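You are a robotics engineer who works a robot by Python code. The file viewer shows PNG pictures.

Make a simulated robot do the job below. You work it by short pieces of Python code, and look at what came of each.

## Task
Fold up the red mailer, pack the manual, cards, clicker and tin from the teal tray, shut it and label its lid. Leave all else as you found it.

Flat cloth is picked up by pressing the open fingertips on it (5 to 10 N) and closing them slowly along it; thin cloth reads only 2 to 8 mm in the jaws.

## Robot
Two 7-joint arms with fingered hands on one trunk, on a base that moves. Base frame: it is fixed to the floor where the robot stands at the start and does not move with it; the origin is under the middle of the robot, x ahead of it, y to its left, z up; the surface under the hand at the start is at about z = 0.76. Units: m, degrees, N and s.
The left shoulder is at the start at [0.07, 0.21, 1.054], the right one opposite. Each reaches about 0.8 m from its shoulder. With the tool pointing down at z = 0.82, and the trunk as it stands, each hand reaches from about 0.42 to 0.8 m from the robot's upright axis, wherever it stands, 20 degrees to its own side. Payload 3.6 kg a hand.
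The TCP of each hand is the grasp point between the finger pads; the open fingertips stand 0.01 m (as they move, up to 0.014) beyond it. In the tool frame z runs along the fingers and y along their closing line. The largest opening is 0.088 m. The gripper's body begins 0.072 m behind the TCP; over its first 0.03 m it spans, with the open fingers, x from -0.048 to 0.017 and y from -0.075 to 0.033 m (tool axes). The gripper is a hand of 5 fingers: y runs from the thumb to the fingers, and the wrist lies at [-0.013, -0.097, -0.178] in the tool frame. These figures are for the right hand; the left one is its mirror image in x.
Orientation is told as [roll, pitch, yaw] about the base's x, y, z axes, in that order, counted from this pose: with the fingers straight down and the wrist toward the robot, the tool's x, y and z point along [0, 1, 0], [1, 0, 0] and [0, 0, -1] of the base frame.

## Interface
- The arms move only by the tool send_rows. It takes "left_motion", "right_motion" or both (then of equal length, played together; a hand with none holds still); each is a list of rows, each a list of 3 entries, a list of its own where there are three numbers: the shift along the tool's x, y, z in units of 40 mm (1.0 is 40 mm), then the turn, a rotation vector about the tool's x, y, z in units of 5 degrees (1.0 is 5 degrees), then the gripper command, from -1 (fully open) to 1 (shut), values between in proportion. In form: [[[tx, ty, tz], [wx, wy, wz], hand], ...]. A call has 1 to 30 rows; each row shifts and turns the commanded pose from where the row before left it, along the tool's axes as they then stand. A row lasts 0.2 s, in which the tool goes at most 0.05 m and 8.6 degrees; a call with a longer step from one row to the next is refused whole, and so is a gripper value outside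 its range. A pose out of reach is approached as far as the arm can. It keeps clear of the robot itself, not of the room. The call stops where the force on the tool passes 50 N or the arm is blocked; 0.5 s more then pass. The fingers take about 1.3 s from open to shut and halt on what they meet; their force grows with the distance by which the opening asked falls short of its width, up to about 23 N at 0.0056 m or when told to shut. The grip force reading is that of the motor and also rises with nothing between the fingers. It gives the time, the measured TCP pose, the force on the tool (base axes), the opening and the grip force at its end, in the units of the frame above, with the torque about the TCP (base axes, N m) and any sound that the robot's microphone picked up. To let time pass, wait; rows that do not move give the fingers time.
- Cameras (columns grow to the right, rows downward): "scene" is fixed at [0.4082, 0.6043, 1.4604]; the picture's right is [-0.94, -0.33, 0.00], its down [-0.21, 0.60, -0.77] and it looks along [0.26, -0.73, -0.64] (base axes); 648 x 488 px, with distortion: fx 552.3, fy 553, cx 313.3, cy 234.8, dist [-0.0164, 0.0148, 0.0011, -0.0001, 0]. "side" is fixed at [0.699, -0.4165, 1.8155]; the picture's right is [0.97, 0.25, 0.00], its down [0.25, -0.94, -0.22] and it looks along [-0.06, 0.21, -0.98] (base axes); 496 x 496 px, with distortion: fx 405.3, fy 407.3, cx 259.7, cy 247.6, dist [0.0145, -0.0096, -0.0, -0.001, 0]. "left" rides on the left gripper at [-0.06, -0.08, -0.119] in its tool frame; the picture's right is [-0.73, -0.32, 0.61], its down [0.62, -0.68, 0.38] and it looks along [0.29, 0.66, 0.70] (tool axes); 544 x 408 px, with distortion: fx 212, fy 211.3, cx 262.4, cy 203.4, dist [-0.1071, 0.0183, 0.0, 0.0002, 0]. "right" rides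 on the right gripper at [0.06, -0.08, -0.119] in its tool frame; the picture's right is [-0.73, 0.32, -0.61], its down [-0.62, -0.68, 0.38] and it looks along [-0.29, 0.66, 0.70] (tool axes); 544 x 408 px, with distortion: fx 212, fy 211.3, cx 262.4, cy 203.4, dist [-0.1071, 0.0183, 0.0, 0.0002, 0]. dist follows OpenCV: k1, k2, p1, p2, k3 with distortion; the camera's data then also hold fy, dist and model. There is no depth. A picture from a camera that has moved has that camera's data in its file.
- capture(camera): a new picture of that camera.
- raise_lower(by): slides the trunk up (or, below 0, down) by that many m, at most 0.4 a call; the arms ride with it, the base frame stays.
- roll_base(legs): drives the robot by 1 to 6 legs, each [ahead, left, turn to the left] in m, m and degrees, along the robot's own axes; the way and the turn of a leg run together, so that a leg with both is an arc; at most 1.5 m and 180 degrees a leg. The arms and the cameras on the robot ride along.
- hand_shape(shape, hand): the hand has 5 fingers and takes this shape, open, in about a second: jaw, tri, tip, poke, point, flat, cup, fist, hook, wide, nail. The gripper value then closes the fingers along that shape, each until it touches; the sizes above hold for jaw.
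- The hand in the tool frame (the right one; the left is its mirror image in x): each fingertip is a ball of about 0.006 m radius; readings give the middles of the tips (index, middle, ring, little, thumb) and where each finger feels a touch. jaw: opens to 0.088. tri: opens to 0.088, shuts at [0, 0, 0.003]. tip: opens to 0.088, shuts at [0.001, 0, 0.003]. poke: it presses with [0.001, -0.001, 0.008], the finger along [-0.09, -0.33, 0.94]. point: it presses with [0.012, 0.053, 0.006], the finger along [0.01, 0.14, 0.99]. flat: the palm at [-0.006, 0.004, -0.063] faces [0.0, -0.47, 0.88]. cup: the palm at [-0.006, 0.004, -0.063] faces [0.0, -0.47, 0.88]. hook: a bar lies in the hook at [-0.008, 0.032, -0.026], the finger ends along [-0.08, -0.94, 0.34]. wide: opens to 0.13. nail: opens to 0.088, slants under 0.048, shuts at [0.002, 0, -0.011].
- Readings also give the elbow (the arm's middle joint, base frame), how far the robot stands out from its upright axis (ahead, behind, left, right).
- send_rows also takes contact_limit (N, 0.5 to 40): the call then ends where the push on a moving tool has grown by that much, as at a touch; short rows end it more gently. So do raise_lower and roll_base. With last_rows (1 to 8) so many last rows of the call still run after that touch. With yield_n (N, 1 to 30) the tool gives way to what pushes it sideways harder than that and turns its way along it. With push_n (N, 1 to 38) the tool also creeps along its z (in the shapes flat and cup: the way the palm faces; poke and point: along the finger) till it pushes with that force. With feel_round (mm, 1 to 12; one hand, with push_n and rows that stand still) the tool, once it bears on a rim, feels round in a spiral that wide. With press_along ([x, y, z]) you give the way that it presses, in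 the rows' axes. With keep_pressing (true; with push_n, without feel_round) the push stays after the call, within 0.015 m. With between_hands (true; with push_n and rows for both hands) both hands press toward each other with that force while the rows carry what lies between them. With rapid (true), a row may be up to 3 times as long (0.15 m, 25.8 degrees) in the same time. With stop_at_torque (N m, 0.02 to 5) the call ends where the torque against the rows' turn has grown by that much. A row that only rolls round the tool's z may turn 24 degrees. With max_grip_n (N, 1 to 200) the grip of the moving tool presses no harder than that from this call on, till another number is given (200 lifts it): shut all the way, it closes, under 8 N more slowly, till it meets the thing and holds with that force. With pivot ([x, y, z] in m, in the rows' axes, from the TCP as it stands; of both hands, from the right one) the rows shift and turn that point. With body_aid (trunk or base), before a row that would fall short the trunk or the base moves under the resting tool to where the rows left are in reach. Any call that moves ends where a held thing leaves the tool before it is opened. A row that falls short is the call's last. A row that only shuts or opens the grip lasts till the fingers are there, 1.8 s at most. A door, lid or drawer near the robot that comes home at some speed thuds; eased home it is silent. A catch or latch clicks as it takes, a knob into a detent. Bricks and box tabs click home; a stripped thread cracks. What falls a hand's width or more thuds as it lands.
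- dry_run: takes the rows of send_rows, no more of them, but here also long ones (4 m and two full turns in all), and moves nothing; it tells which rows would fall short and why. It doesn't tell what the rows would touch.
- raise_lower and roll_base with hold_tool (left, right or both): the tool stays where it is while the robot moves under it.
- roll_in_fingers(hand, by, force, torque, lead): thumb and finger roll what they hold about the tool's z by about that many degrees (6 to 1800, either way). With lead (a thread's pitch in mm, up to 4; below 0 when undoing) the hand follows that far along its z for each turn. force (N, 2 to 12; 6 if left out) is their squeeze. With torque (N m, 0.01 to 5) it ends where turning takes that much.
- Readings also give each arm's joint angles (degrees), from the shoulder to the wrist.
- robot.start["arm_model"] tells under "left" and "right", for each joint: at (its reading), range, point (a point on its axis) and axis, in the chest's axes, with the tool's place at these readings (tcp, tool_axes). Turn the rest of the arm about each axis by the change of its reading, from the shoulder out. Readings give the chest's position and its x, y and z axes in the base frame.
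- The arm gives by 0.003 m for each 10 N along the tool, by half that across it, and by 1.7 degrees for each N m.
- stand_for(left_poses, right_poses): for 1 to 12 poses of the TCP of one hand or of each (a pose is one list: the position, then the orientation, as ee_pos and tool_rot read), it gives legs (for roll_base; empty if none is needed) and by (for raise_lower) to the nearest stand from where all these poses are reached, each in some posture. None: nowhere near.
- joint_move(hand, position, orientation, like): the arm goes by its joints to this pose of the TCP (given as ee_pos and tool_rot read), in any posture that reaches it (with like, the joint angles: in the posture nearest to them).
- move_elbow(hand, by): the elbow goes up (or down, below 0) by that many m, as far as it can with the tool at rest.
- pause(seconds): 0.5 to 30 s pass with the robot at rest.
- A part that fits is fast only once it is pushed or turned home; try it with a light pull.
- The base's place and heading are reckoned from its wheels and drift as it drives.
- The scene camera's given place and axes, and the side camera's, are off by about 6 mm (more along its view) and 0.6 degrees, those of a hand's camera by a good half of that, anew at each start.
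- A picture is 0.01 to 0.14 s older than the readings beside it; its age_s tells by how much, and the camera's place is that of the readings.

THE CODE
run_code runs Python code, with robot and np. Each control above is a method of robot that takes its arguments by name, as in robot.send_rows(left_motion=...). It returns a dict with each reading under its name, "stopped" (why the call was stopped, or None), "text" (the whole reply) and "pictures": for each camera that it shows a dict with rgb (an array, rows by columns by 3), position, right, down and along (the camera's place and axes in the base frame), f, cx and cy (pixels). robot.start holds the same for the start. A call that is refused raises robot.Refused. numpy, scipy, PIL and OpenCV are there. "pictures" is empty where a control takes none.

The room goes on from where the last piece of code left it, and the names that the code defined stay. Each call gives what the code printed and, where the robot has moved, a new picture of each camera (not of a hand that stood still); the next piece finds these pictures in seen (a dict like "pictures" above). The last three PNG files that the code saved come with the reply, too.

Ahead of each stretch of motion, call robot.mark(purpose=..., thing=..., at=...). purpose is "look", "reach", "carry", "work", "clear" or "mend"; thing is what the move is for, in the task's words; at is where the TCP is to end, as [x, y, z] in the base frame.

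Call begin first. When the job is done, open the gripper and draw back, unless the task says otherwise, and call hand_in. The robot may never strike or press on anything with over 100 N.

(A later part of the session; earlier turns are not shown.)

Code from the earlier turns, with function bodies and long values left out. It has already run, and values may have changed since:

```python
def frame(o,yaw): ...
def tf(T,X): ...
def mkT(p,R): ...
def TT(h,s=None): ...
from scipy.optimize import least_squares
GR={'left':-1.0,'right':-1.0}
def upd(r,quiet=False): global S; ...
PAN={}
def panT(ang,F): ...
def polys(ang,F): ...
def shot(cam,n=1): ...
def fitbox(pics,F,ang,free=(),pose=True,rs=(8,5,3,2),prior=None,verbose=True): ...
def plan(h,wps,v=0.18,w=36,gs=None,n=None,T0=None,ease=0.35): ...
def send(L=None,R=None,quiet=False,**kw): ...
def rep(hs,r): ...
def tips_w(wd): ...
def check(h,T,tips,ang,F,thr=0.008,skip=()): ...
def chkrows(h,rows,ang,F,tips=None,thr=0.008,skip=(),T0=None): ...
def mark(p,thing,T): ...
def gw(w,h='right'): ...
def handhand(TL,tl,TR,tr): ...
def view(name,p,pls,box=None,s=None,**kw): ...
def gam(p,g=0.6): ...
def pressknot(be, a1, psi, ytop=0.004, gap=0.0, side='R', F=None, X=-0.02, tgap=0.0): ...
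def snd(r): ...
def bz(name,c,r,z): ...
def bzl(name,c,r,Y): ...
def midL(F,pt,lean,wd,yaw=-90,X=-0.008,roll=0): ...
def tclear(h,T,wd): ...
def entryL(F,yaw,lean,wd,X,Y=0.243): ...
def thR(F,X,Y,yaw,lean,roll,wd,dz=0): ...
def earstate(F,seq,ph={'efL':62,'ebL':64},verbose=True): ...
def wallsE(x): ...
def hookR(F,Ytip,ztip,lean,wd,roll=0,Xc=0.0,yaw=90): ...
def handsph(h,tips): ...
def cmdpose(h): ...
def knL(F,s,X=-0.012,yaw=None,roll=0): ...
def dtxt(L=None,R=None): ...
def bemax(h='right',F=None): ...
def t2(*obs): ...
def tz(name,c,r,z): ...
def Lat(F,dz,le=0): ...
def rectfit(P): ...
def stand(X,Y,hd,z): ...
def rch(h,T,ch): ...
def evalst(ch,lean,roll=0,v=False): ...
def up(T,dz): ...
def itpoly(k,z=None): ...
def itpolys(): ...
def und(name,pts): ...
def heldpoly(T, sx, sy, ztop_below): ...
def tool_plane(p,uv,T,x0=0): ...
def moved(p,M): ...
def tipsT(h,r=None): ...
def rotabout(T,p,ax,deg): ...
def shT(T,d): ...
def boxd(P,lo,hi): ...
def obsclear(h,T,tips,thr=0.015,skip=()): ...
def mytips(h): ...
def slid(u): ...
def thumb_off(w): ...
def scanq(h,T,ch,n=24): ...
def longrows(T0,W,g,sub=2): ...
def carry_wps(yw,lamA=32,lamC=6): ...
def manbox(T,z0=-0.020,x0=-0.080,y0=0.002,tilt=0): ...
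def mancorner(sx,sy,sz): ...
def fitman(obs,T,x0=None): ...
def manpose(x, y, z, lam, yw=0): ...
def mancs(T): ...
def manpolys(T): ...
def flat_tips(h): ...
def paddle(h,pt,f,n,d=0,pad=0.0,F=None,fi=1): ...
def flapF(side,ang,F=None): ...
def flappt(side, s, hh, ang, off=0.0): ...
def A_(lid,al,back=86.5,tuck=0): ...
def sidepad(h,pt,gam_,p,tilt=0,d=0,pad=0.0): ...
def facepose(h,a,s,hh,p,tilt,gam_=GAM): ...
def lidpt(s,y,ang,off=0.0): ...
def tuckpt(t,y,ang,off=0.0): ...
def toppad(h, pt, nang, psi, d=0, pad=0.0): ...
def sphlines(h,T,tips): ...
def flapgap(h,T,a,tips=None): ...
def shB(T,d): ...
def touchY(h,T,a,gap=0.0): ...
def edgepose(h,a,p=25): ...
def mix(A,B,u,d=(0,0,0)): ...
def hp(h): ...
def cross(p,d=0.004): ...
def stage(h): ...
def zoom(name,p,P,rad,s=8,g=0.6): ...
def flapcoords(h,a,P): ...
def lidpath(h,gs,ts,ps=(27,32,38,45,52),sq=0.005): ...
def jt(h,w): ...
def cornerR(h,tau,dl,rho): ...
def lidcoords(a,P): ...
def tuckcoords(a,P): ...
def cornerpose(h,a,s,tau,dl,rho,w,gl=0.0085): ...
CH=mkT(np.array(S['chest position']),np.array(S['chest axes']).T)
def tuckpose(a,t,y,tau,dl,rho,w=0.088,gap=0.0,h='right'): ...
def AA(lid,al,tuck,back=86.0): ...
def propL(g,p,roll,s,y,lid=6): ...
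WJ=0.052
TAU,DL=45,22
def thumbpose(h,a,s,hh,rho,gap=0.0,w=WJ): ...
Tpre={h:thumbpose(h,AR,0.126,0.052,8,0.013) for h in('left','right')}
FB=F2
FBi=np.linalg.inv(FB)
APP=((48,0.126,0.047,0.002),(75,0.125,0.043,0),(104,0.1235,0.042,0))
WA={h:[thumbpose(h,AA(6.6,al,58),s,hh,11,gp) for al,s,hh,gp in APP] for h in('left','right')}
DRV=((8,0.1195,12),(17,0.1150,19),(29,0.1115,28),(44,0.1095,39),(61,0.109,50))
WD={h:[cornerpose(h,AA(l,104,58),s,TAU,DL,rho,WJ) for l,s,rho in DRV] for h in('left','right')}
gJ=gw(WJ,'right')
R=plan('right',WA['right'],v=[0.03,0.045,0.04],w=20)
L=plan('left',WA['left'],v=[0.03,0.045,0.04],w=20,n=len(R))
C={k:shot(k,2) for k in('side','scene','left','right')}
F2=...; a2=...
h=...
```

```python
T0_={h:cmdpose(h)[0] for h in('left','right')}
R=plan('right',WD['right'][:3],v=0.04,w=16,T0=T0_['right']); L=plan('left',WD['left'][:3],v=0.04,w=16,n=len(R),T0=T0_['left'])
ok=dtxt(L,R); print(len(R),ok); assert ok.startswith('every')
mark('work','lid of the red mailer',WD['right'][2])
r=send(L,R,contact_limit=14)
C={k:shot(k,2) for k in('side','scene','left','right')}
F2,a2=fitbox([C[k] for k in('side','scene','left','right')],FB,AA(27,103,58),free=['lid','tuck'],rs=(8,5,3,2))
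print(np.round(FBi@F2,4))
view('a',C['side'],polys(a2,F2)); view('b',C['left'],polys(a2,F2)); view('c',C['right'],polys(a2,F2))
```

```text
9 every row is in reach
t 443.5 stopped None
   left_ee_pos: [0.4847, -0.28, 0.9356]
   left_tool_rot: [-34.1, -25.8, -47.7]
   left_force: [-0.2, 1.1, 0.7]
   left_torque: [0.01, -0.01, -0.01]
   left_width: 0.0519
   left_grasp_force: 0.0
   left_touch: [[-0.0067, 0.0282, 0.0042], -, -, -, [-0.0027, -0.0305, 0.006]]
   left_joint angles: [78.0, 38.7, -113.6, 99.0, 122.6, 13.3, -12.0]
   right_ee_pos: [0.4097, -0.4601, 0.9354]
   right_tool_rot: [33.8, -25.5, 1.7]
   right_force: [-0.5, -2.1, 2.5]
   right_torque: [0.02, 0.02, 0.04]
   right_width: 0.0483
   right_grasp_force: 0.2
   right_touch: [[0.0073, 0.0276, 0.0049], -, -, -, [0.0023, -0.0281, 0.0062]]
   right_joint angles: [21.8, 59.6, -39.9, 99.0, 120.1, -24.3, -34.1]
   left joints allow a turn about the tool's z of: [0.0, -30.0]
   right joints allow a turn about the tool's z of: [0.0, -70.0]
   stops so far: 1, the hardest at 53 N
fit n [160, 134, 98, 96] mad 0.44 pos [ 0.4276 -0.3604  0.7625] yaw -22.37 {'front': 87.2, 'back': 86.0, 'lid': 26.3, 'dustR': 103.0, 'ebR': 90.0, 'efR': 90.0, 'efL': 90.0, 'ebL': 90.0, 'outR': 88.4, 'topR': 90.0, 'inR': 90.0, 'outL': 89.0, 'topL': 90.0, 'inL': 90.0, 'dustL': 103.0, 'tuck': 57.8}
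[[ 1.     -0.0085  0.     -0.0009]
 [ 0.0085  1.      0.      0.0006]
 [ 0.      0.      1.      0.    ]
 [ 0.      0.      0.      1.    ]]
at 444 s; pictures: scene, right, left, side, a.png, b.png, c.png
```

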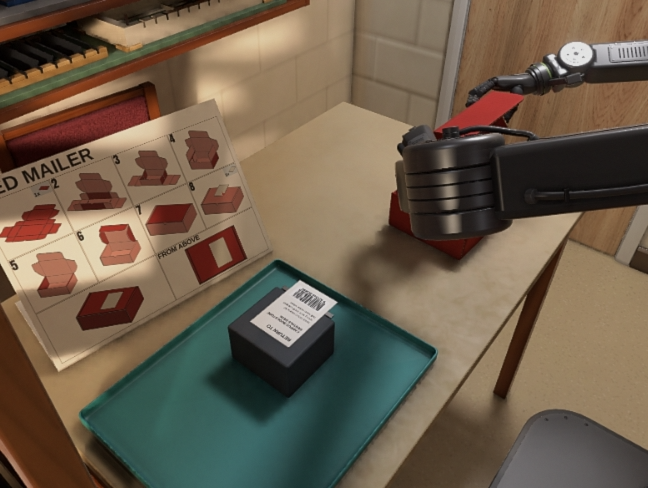

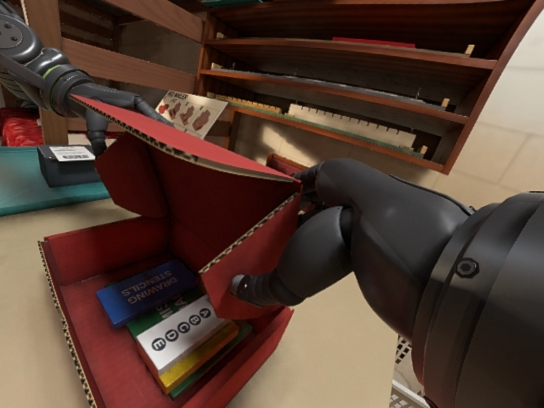

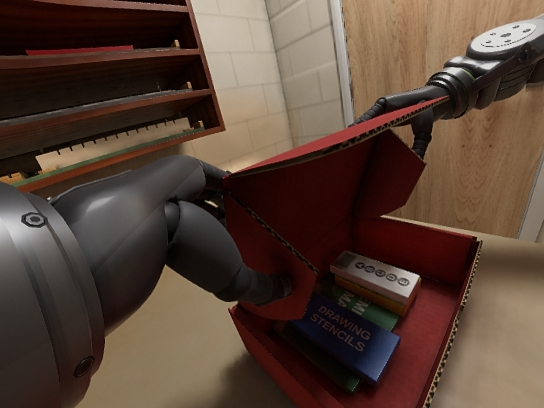

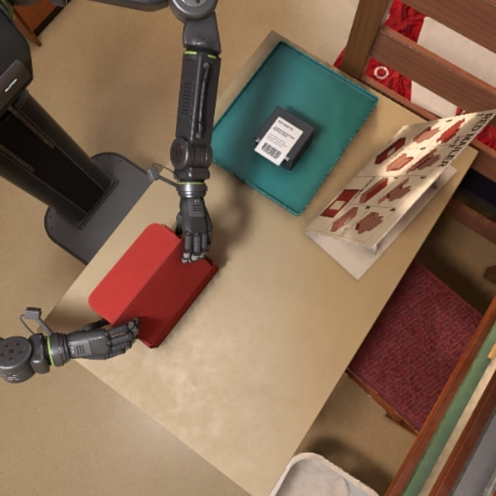

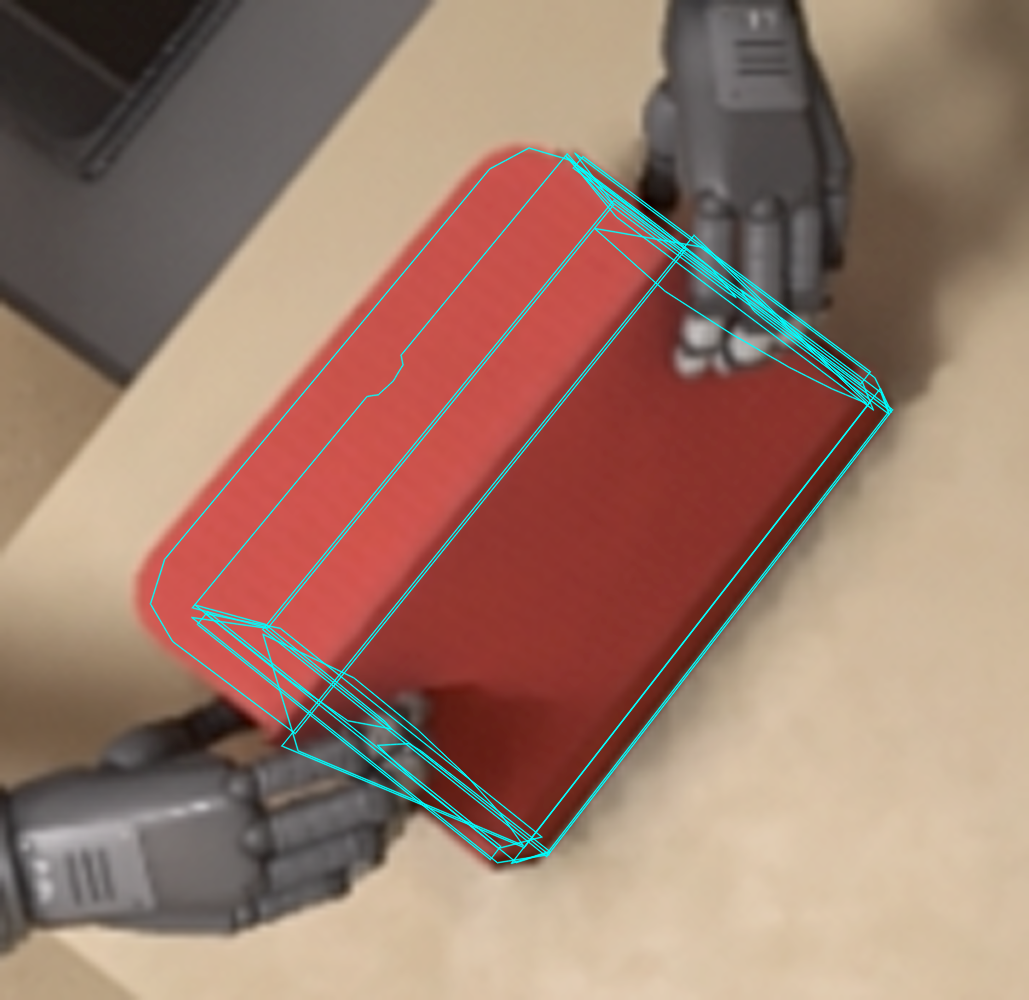

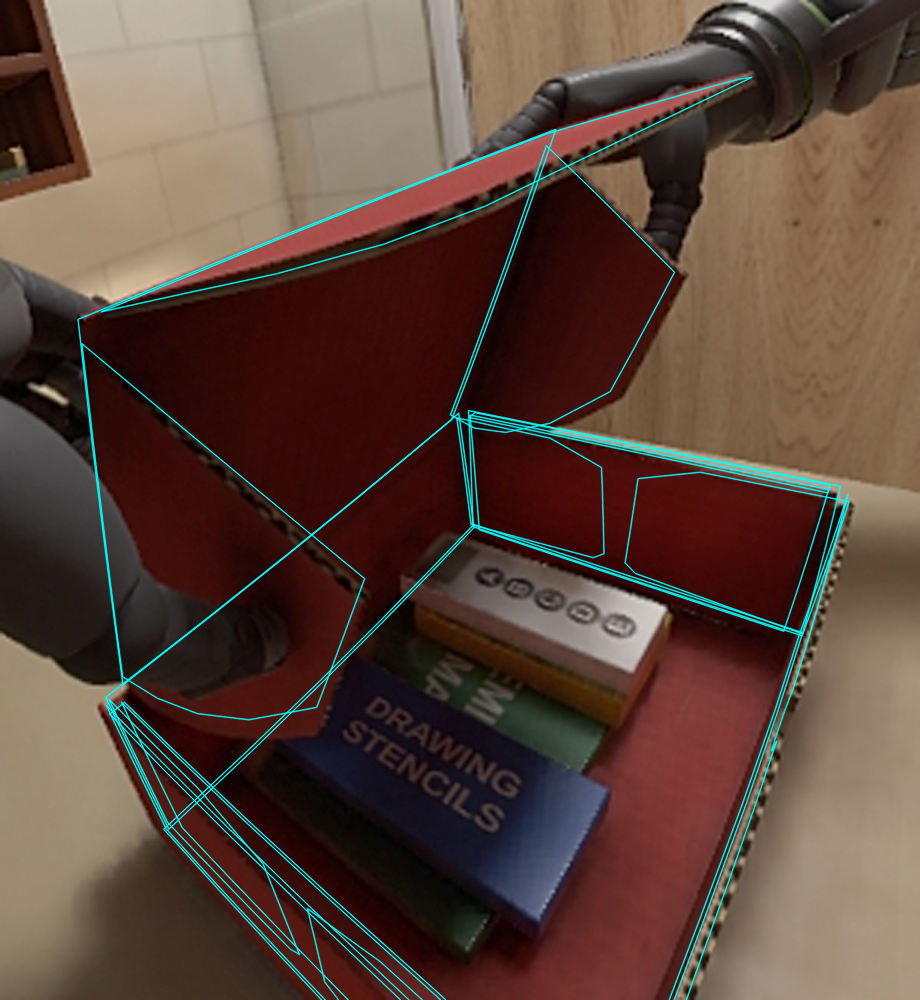

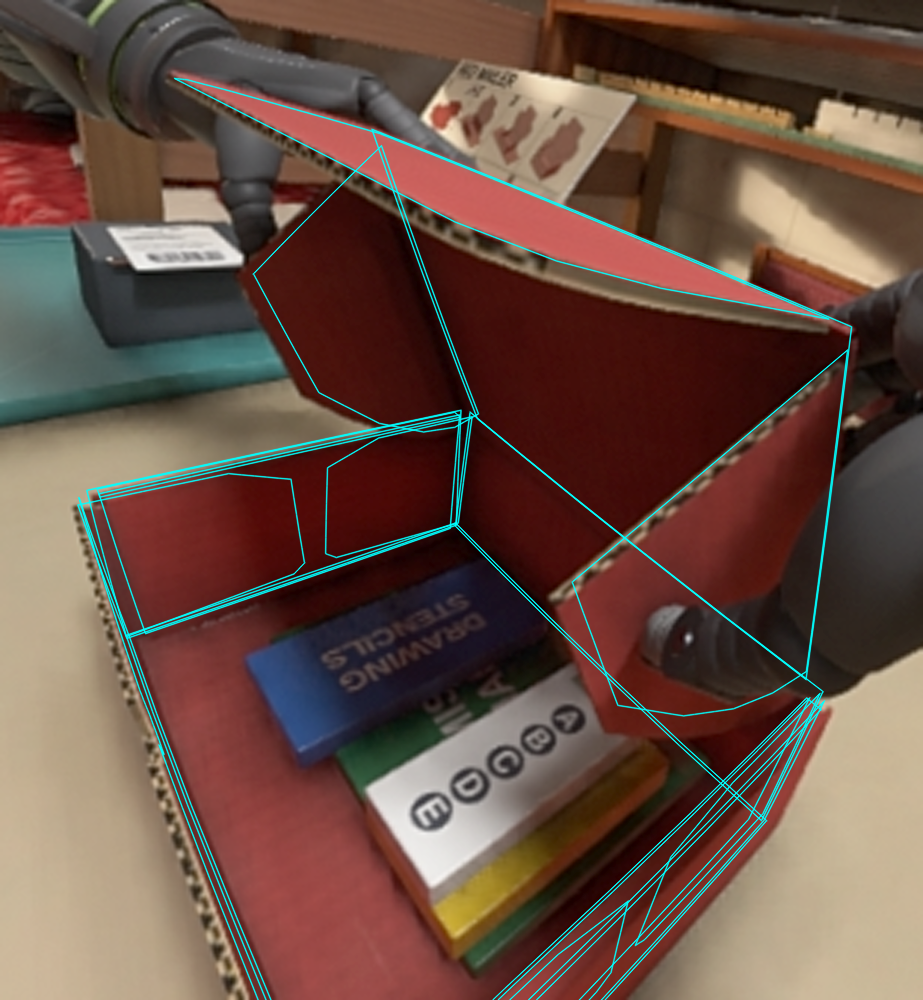

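```python
T0_={h:cmdpose(h)[0] for h in('left','right')}
R=plan('right',WD['right'][3:],v=0.04,w=16,T0=T0_['right']); L=plan('left',WD['left'][3:],v=0.04,w=16,n=len(R),T0=T0_['left'])
ok=dtxt(L,R); print(len(R),ok); assert ok.startswith('every')
mark('work','lid of the red mailer',WD['right'][-1])
r=send(L,R,contact_limit=12)
C={k:shot(k,2) for k in('side','scene','left','right')}
F2,a2=fitbox([C[k] for k in('side','scene','left','right')],FB,AA(61,103,58),free=['lid','tuck'],rs=(5,3,2))
print(np.round(FBi@F2,4))
view('a',C['side'],polys(a2,F2)); view('b',C['left'],polys(a2,F2)); view('c',C['right'],polys(a2,F2))
```

```text
10 every row is in reach
t 447.0 stopped None
   left_ee_pos: [0.4538, -0.2659, 0.8814]
   left_tool_rot: [-20.8, -45.3, -55.1]
   left_force: [1.1, 1.7, 2.4]
   left_torque: [-0.02, -0.05, -0.01]
   left_width: 0.0463
   left_grasp_force: 0.1
   left_touch: [[-0.0057, 0.0259, 0.0047], -, [0.0221, 0.0189, 0.002], -, [-0.0029, -0.0283, 0.0067]]
   left_joint angles: [63.4, 37.8, -114.2, 96.7, 98.7, 35.7, -17.3]
   right_ee_pos: [0.3786, -0.4454, 0.881]
   right_tool_rot: [21.1, -45.3, 9.2]
   right_force: [-0.6, -1.1, 0.3]
   right_torque: [0.0, -0.02, 0.01]
   right_width: 0.0493
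   right_grasp_force: 0.5
   right_touch: [[0.0061, 0.0249, 0.0046], -, -, -, [0.0033, -0.0294, 0.0045]]
   right_joint angles: [-4.6, 39.7, -12.6, 95.6, 130.2, -32.6, -82.0]
   left joints allow a turn about the tool's z of: [270.0, -60.0]
   right joints allow a turn about the tool's z of: [60.0, -140.0]
   stops so far: 1, the hardest at 53 N
fit n [207, 98, 72, 83] mad 0.43 pos [ 0.4273 -0.3606  0.7625] yaw -22.26 {'front': 87.2, 'back': 86.0, 'lid': 60.6, 'dustR': 103.0, 'ebR': 90.0, 'efR': 90.0, 'efL': 90.0, 'ebL': 90.0, 'outR': 88.4, 'topR': 90.0, 'inR': 90.0, 'outL': 89.0, 'topL': 90.0, 'inL': 90.0, 'dustL': 103.0, 'tuck': 48.6}
[[ 0.9999 -0.0105  0.     -0.0011]
 [ 0.0105  0.9999  0.      0.0003]
 [ 0.      0.      1.      0.    ]
 [ 0.      0.      0.      1.    ]]
at 447 s; pictures: scene, right, left, side, a.png, b.png, c.png
```

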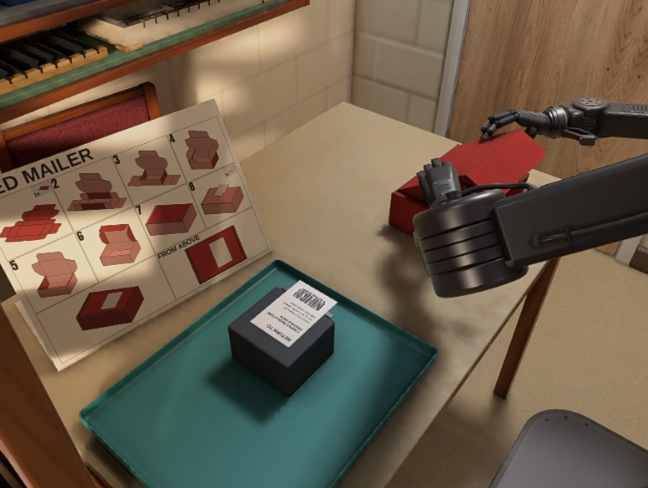

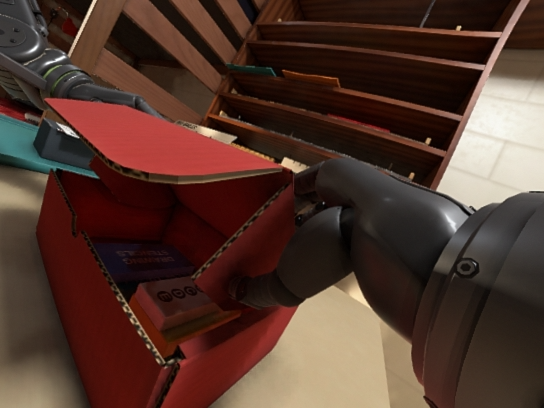

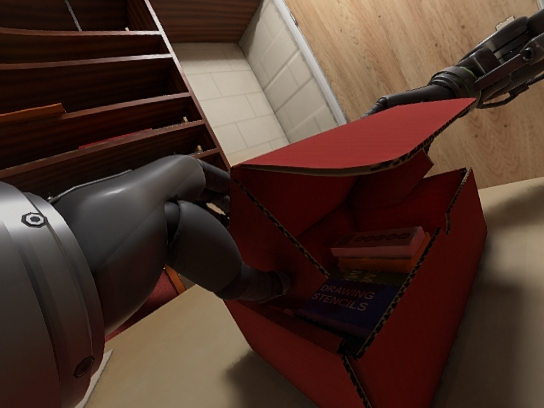

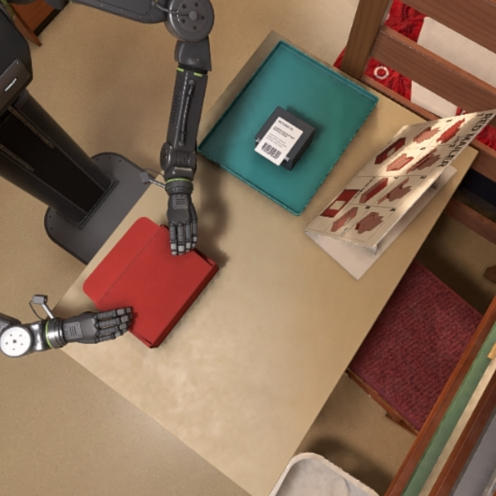

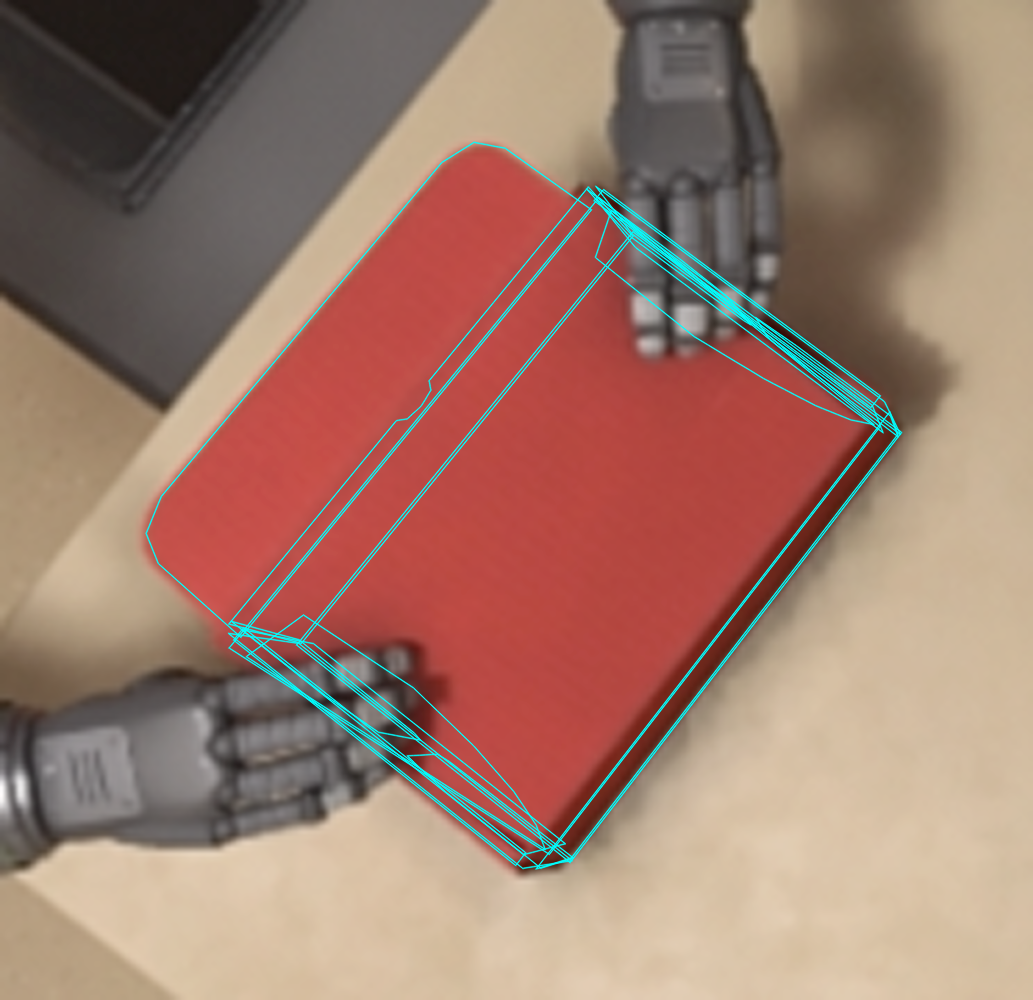

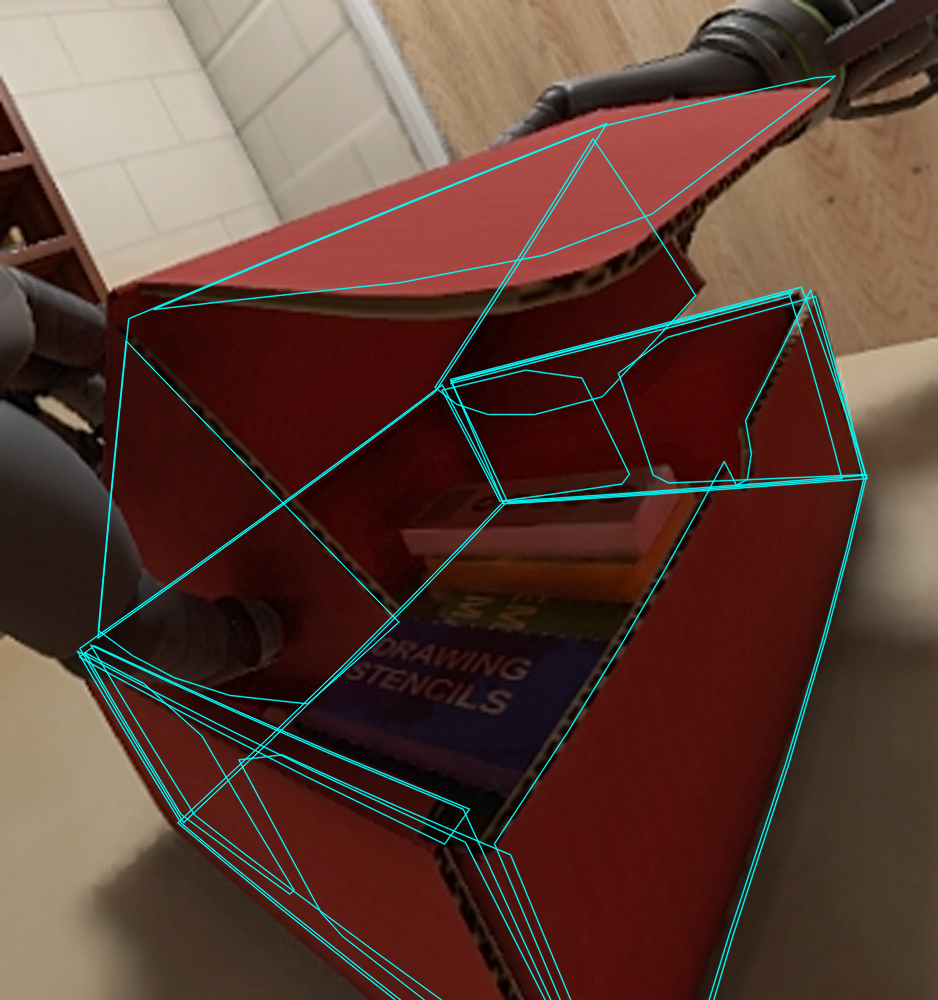

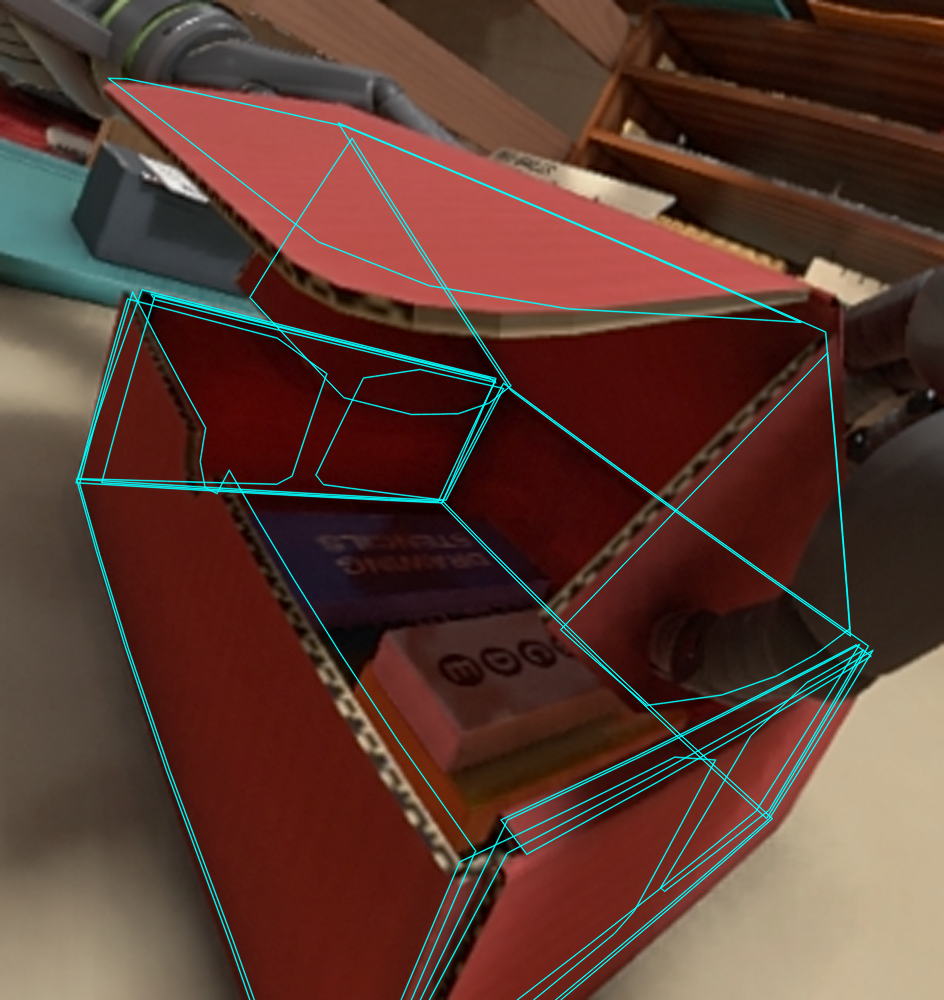

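```python
F2,a2=fitbox([C[k] for k in('side','scene','left','right')],FB,AA(59,103,58),free=['lid'],rs=(4,3,2))
FB=FB@frame([-0.001,0.0003,0],0.4); FBi=np.linalg.inv(FB); ANG=AA(59.3,103,58)
for h in('left','right'): print(h,np.round(lidcoords(ANG,hp(h)[:3]),3).tolist(),np.round(flapcoords(h,ANG,hp(h)[4:]),3))
WF=0.060
def frontpose(a,t,y,gapf=0.0,gapt=0.0,tau=80,dl=4,w=WF):
    tp=jt('right',w)
    def mkp(rho):
        R=cornerR('right',tau,dl,rho); return mkT(tf(FB,tuckpt(t,y,a,0.0085+gapt))-R@tp[4],R)
    so=least_squares(lambda x:[lidcoords(a,tf(mkp(x[0]),tp)[:3])[:,2].min()-0.0085-gapf],[15.]); return mkp(so.x[0]),so.x[0]
def AB(l,g,al=91): 
    a=AA(l,al,g,86.5); return a
E=[(59,58,0.050,0.008,0.008),(59,62,0.051,0.004,0),(59,80,0.052,0.002,0),(59,101,0.052,0,0),(64,103,0.050,0,0),(69,103,0.047,0,0),(75,98,0.038,0,0)]
WE=[]
for l,g,t,gf,gt in E:
    a=AB(l,g); T,rho=frontpose(a,t,-0.012,gf,gt); WE.append(T); P=tf(T,jt('right',WF))
    print(l,g,'rho %.0f'%rho,np.round((FBi@T)[:3,3],3),'tip',np.round(tuckpt(0.072,0,a,0.0027)[[0,2]],4),'fing',np.round(lidcoords(a,P[:3])[1],3),check('right',T,tips_w(WF),a,FB,thr=0.012),handhand(TT('left'),tips_w(WJ),T,tips_w(WF)),scanq('right',T,CH,6))
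print(np.round(tf(FBi@panT(ANG,FB)['front'],PAN['front']['poly']),4))
```

```text
fit n [175, 73, 121, 130] mad 0.53 pos [ 0.4273 -0.3606  0.7625] yaw -22.29 {'front': 87.2, 'back': 86.0, 'lid': 57.9, 'dustR': 103.0, 'ebR': 90.0, 'efR': 90.0, 'efL': 90.0, 'ebL': 90.0, 'outR': 88.4, 'topR': 90.0, 'inR': 90.0, 'outL': 89.0, 'topL': 90.0, 'inL': 90.0, 'dustL': 103.0, 'tuck': 58.0}
left [[0.105, 0.081, 0.005], [0.094, 0.091, 0.005], [0.086, 0.103, 0.004]] [[0.107 0.052 0.007]]
right [[0.104, -0.08, 0.005], [0.094, -0.09, 0.007], [0.086, -0.103, 0.006]] [[0.107 0.053 0.009]]
59 58 rho 11 [-0.062 -0.01   0.17 ] tip [-0.1115  0.1403] fing [ 0.146 -0.016  0.016] {'lid': ('middle', 8), 'tuck': ('thumb', 8)} (83, 'index', 'index') []
59 62 rho 15 [-0.059 -0.01   0.161] tip [-0.1094  0.1357] fing [ 0.14  -0.016  0.012] {'lid': ('middle', 4), 'tuck': ('thumb', 0)} (80, 'index', 'index') []
59 80 rho 22 [-0.054 -0.01   0.151] tip [-0.0965  0.1173] fing [ 0.134 -0.016  0.01 ] {'lid': ('middle', 2), 'tuck': ('thumb', 0)} (77, 'index', 'index') []
59 101 rho 23 [-0.04  -0.01   0.139] tip [-0.0751  0.1021] fing [ 0.116 -0.016  0.008] {'lid': ('middle', 0), 'tuck': ('thumb', 0)} (72, 'index', 'index') []
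64 103 rho 25 [-0.042 -0.01   0.127] tip [-0.0742  0.0871] fing [ 0.111 -0.016  0.008] {'lid': ('middle', 0), 'tuck': ('thumb', 0)} (71, 'index', 'index') [(3.0, [29.0, 48.0, -72.0, 126.0, 161.0, 64.0, -93.0])]
69 103 rho 27 [-0.044 -0.01   0.116] tip [-0.0745  0.073 ] fing [ 0.108 -0.016  0.008] {'lid': ('middle', 0), 'tuck': ('thumb', 0)} (72, 'index', 'index') [(7.2, [26.0, 48.0, -70.0, 124.0, 157.0, 63.0, -92.0])]
75 98 rho 23 [-0.046 -0.01   0.107] tip [-0.0794  0.0572] fing [ 0.105 -0.016  0.008] {'front': ('thumb', 9), 'lid': ('middle', 0), 'tuck': ('thumb', 0)} (74, 'index', 'index') [(2.4, [29.0, 48.0, -73.0, 124.0, 162.0, 63.0, -92.0])]
[[-0.0808  0.1205 -0.001 ]
 [-0.0808 -0.1205 -0.001 ]
 [-0.0847 -0.1205  0.0773]
 [-0.0847 -0.011   0.0773]
 [-0.0843 -0.008   0.0693]
 [-0.0841  0.      0.0663]
 [-0.0843  0.008   0.0693]
 [-0.0847  0.011   0.0773]
 [-0.0847  0.1205  0.0773]]
at 447 s; pictures: none, as the robot has not moved
```

```python
ANG=AA(58,103,58)
E=[(58,58,0.050,0.008,0.008),(58,62,0.051,0.004,0),(58,80,0.052,0.002,0),(58,101,0.052,0,0),(63,103,0.050,-0.001,0),(69,103,0.047,-0.002,0),(75,98,0.038,-0.002,0)]
for tau,dl,y in((60,5,-0.025),(50,5,-0.03),(50,15,-0.035),(60,15,-0.03),(45,10,-0.04)):
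    print('---',tau,dl,y); WE=[]
    for i,(l,g,t,gf,gt) in enumerate(E):
        a=AB(l,g); T,rho=frontpose(a,t,y,gf,gt,tau,dl); WE.append(T); P=tf(T,jt('right',WF))
        if i in(0,3,6): print(l,g,'rho %.0f'%rho,'fing',np.round(lidcoords(a,P[:3]),3).tolist(),check('right',T,tips_w(WF),a,FB,thr=0.010),handhand(TT('left'),tips_w(WJ),T,tips_w(WF))[0],scanq('right',T,CH,6))
```

```text
--- 60 5 -0.025
58 58 rho 14 fing [[0.154, -0.014, 0.022], [0.148, -0.026, 0.018], [0.143, -0.039, 0.016]] {'lid': ('ring', 8), 'tuck': ('thumb', 8)} 96 [(8.8, [-1.0, 42.0, -23.0, 132.0, -155.0, 51.0, -129.0])]
58 101 rho 26 fing [[0.124, -0.014, 0.012], [0.117, -0.026, 0.01], [0.113, -0.039, 0.008]] {'lid': ('ring', 0), 'tuck': ('thumb', 0)} 85 [(14.1, [53.0, 61.0, -98.0, 124.0, 150.0, 41.0, -55.0])]
75 98 rho 26 fing [[0.112, -0.014, 0.013], [0.105, -0.026, 0.009], [0.102, -0.039, 0.006]] {'front': ('thumb', 9), 'lid': ('ring', -2), 'tuck': ('thumb', 0)} 86 [(20.4, [44.0, 59.0, -93.0, 119.0, 144.0, 39.0, -53.0])]
--- 50 5 -0.03
58 58 rho 16 fing [[0.157, -0.02, 0.024], [0.149, -0.03, 0.02], [0.143, -0.042, 0.016]] {'lid': ('ring', 8), 'tuck': ('thumb', 8)} 103 [(15.8, [-6.0, 45.0, -19.0, 128.0, -143.0, 36.0, -135.0])]
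58 101 rho 28 fing [[0.128, -0.02, 0.013], [0.118, -0.03, 0.01], [0.112, -0.042, 0.008]] {'lid': ('ring', 0), 'tuck': ('thumb', 0), 'dustR': ('palm', 9)} 91 [(25.4, [44.0, 64.0, -89.0, 119.0, 130.0, 29.0, -35.0])]
75 98 rho 28 fing [[0.115, -0.02, 0.016], [0.107, -0.03, 0.01], [0.101, -0.042, 0.006]] {'front': ('thumb', 9), 'lid': ('ring', -2), 'tuck': ('thumb', 0)} 91 [(30.1, [34.0, 61.0, -83.0, 114.0, 121.0, 28.0, -31.0])]
--- 50 15 -0.035
58 58 rho 16 fing [[0.158, -0.012, 0.022], [0.149, -0.022, 0.018], [0.142, -0.034, 0.016]] {'lid': ('ring', 8), 'tuck': ('thumb', 8)} 97 [(19.5, [7.0, 57.0, -32.0, 125.0, -130.0, 30.0, -139.0])]
58 101 rho 27 fing [[0.128, -0.012, 0.01], [0.118, -0.022, 0.009], [0.11, -0.034, 0.008]] {'lid': ('ring', 0), 'tuck': ('thumb', 0)} 84 [(27.5, [56.0, 65.0, -99.0, 116.0, 129.0, 20.0, -34.0])]
75 98 rho 27 fing [[0.116, -0.012, 0.013], [0.107, -0.022, 0.009], [0.1, -0.034, 0.006]] {'front': ('thumb', 9), 'lid': ('ring', -2), 'tuck': ('thumb', 0)} 85 [(31.8, [43.0, 62.0, -89.0, 112.0, 119.0, 18.0, -30.0])]
--- 60 15 -0.03
58 58 rho 13 fing [[0.155, -0.007, 0.019], [0.147, -0.018, 0.017], [0.142, -0.031, 0.016]] {'lid': ('ring', 8), 'tuck': ('thumb', 8)} 90 [(15.4, [10.0, 52.0, -32.0, 129.0, -143.0, 45.0, -133.0])]
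58 101 rho 26 fing [[0.126, -0.007, 0.009], [0.117, -0.018, 0.008], [0.112, -0.031, 0.009]] {'lid': ('middle', 0), 'tuck': ('thumb', 0)} 78 [(13.4, [67.0, 62.0, -111.0, 122.0, 151.0, 33.0, -55.0])]
75 98 rho 25 fing [[0.113, -0.007, 0.01], [0.105, -0.018, 0.007], [0.1, -0.031, 0.006]] {'front': ('thumb', 9), 'lid': ('ring', -2), 'tuck': ('thumb', 0)} 80 [(18.8, [57.0, 60.0, -105.0, 118.0, 145.0, 32.0, -54.0])]
--- 45 10 -0.04
58 58 rho 17 fing [[0.159, -0.024, 0.024], [0.149, -0.033, 0.02], [0.142, -0.045, 0.016]] {'lid': ('ring', 8), 'tuck': ('thumb', 8)} 107 [(20.4, [72.0, 70.0, -113.0, 124.0, 139.0, 18.0, -26.0])]
58 101 rho 28 fing [[0.129, -0.024, 0.013], [0.118, -0.033, 0.01], [0.111, -0.045, 0.008]] {'lid': ('ring', 0), 'tuck': ('thumb', 0), 'dustR': ('palm', 4)} 95 [(29.6, [39.0, 65.0, -82.0, 114.0, 111.0, 17.0, -17.0])]
75 98 rho 29 fing [[0.116, -0.024, 0.016], [0.107, -0.033, 0.01], [0.1, -0.045, 0.006]] {'front': ('thumb', 9), 'lid': ('ring', -2), 'tuck': ('thumb', 0)} 95 [(34.4, [31.0, 62.0, -77.0, 110.0, 98.0, 18.0, -8.0])]
at 447 s; pictures: none, as the robot has not moved
```

```python
tauF,dlF,yF=53,18,-0.036
WE=[frontpose(AB(l,g),t,yF,gf,gt,tauF,dlF)[0] for l,g,t,gf,gt in E]
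T0=cmdpose('right')[0]
def atthumb(T,p,w=WF): 
    U=T.copy(); U[:3,3]=tf(FB,np.array(p,float))-T[:3,:3]@jt('right',w)[4]; return U
print(np.round(tf(FBi,hp('right')),3))
WR=[shB(T0,[-0.003,-0.026,0.010]),atthumb(mix(T0,WE[0],0.5),(-0.068,-0.143,0.150)),atthumb(mix(T0,WE[0],0.9),(-0.094,-0.095,0.184)),WE[0]]
gF=gw(WF,'right')
R=plan('right',WR,v=[0.08,0.14,0.14,0.1],w=34,T0=T0,gs=[gF,gF,gF,gF])
for x in R: x[2]=gF
print(len(R),dtxt(None,R)); chkrows('right',R,AB(58,58),FB,thr=0.009,T0=T0)
print(dtxt(None,plan('right',WR+WE[1:],n=30,T0=T0)))
```

```text
[[ 0.004 -0.08   0.139]
 [ 0.013 -0.09   0.135]
 [ 0.019 -0.103  0.13 ]
 [ 0.024 -0.117  0.135]
 [-0.032 -0.108  0.094]]
12 every row is in reach
  chk right 0 {'lid': ('index', 1), 'dustR': ('thumb', -5), 'topR': ('thumb', 7), 'inR': ('thumb', 7)}
  chk right 1 {'lid': ('index', 4), 'dustR': ('thumb', 8)}
  chk right 2 {'lid': ('index', 7), 'dustR': ('index', 8)}
  chk right 11 {'lid': ('ring', 8), 'tuck': ('thumb', 8)}
every row is in reach
at 447 s; pictures: scene, side
```

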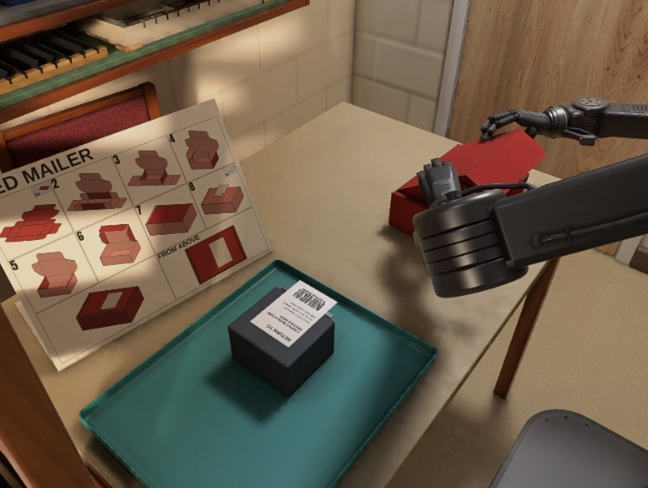

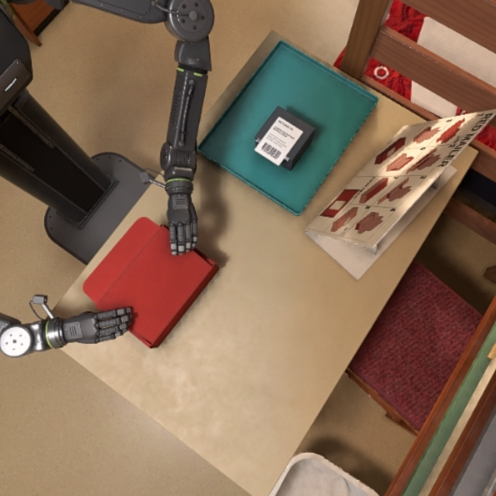

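```python
mark('reach','tuck flap of the red mailer',WE[0])
r=send(None,R); rep(['left'],r)
C={k:shot(k,2) for k in('side','scene','left','right')}
a=AB(57,58); a['dustL']=103; a['dustR']=88
F2,a2=fitbox([C[k] for k in('side','scene','left','right')],FB,a,free=['lid'],rs=(4,3,2))
print(np.round(FBi@F2,4))
view('a',C['side'],polys(a2,F2)); view('b',C['left'],polys(a2,F2)); view('c',C['right'],polys(a2,F2))
```

```text
t 450.4 stopped None
   left_force: [0.7, 0.8, 2.2]
   right_ee_pos: [0.3612, -0.3591, 0.9379]
   right_tool_rot: [32.0, -14.6, -3.8]
   right_force: [0.0, 0.4, 0.3]
   right_torque: [0.01, -0.01, -0.01]
   right_width: 0.0595
   right_grasp_force: 0.0
   right_joint angles: [4.6, 51.1, -25.7, 125.2, 52.0, -38.7, 31.7]
   right joints allow a turn about the tool's z of: [50.0, -10.0]
   stops so far: 1, the hardest at 53 N
t 450.4 stopped None
   left_ee_pos: [0.4539, -0.266, 0.8811]
   left_tool_rot: [-20.8, -45.4, -55.0]
   left_force: [0.7, 0.8, 2.2]
   left_torque: [0.04, 0.0, -0.03]
   left_width: 0.0475
   left_grasp_force: 0.2
   left_touch: [[-0.0057, 0.0258, 0.0048], -, [0.0222, 0.0182, 0.002], -, [-0.0026, -0.0285, 0.0052]]
   left_joint angles: [63.5, 37.9, -114.1, 97.0, 99.1, 35.6, -17.7]
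   right_force: [0.0, 0.4, 0.3]
   right joints allow a turn about the tool's z of: [50.0, -10.0]
   stops so far: 1, the hardest at 53 N
fit n [202, 86, 143, 140] mad 0.41 pos [ 0.4276 -0.362   0.7625] yaw -22.62 {'front': 87.2, 'back': 86.5, 'lid': 58.3, 'dustR': 88.0, 'ebR': 90.0, 'efR': 90.0, 'efL': 90.0, 'ebL': 90.0, 'outR': 88.4, 'topR': 90.0, 'inR': 90.0, 'outL': 89.0, 'topL': 90.0, 'inL': 90.0, 'dustL': 103.0, 'tuck': 58.0}
[[ 1.      0.0027  0.      0.0007]
 [-0.0027  1.      0.     -0.0013]
 [ 0.      0.      1.      0.    ]
 [ 0.      0.      0.      1.    ]]
at 450 s; pictures: scene, right, side, a.png, b.png, c.png
```

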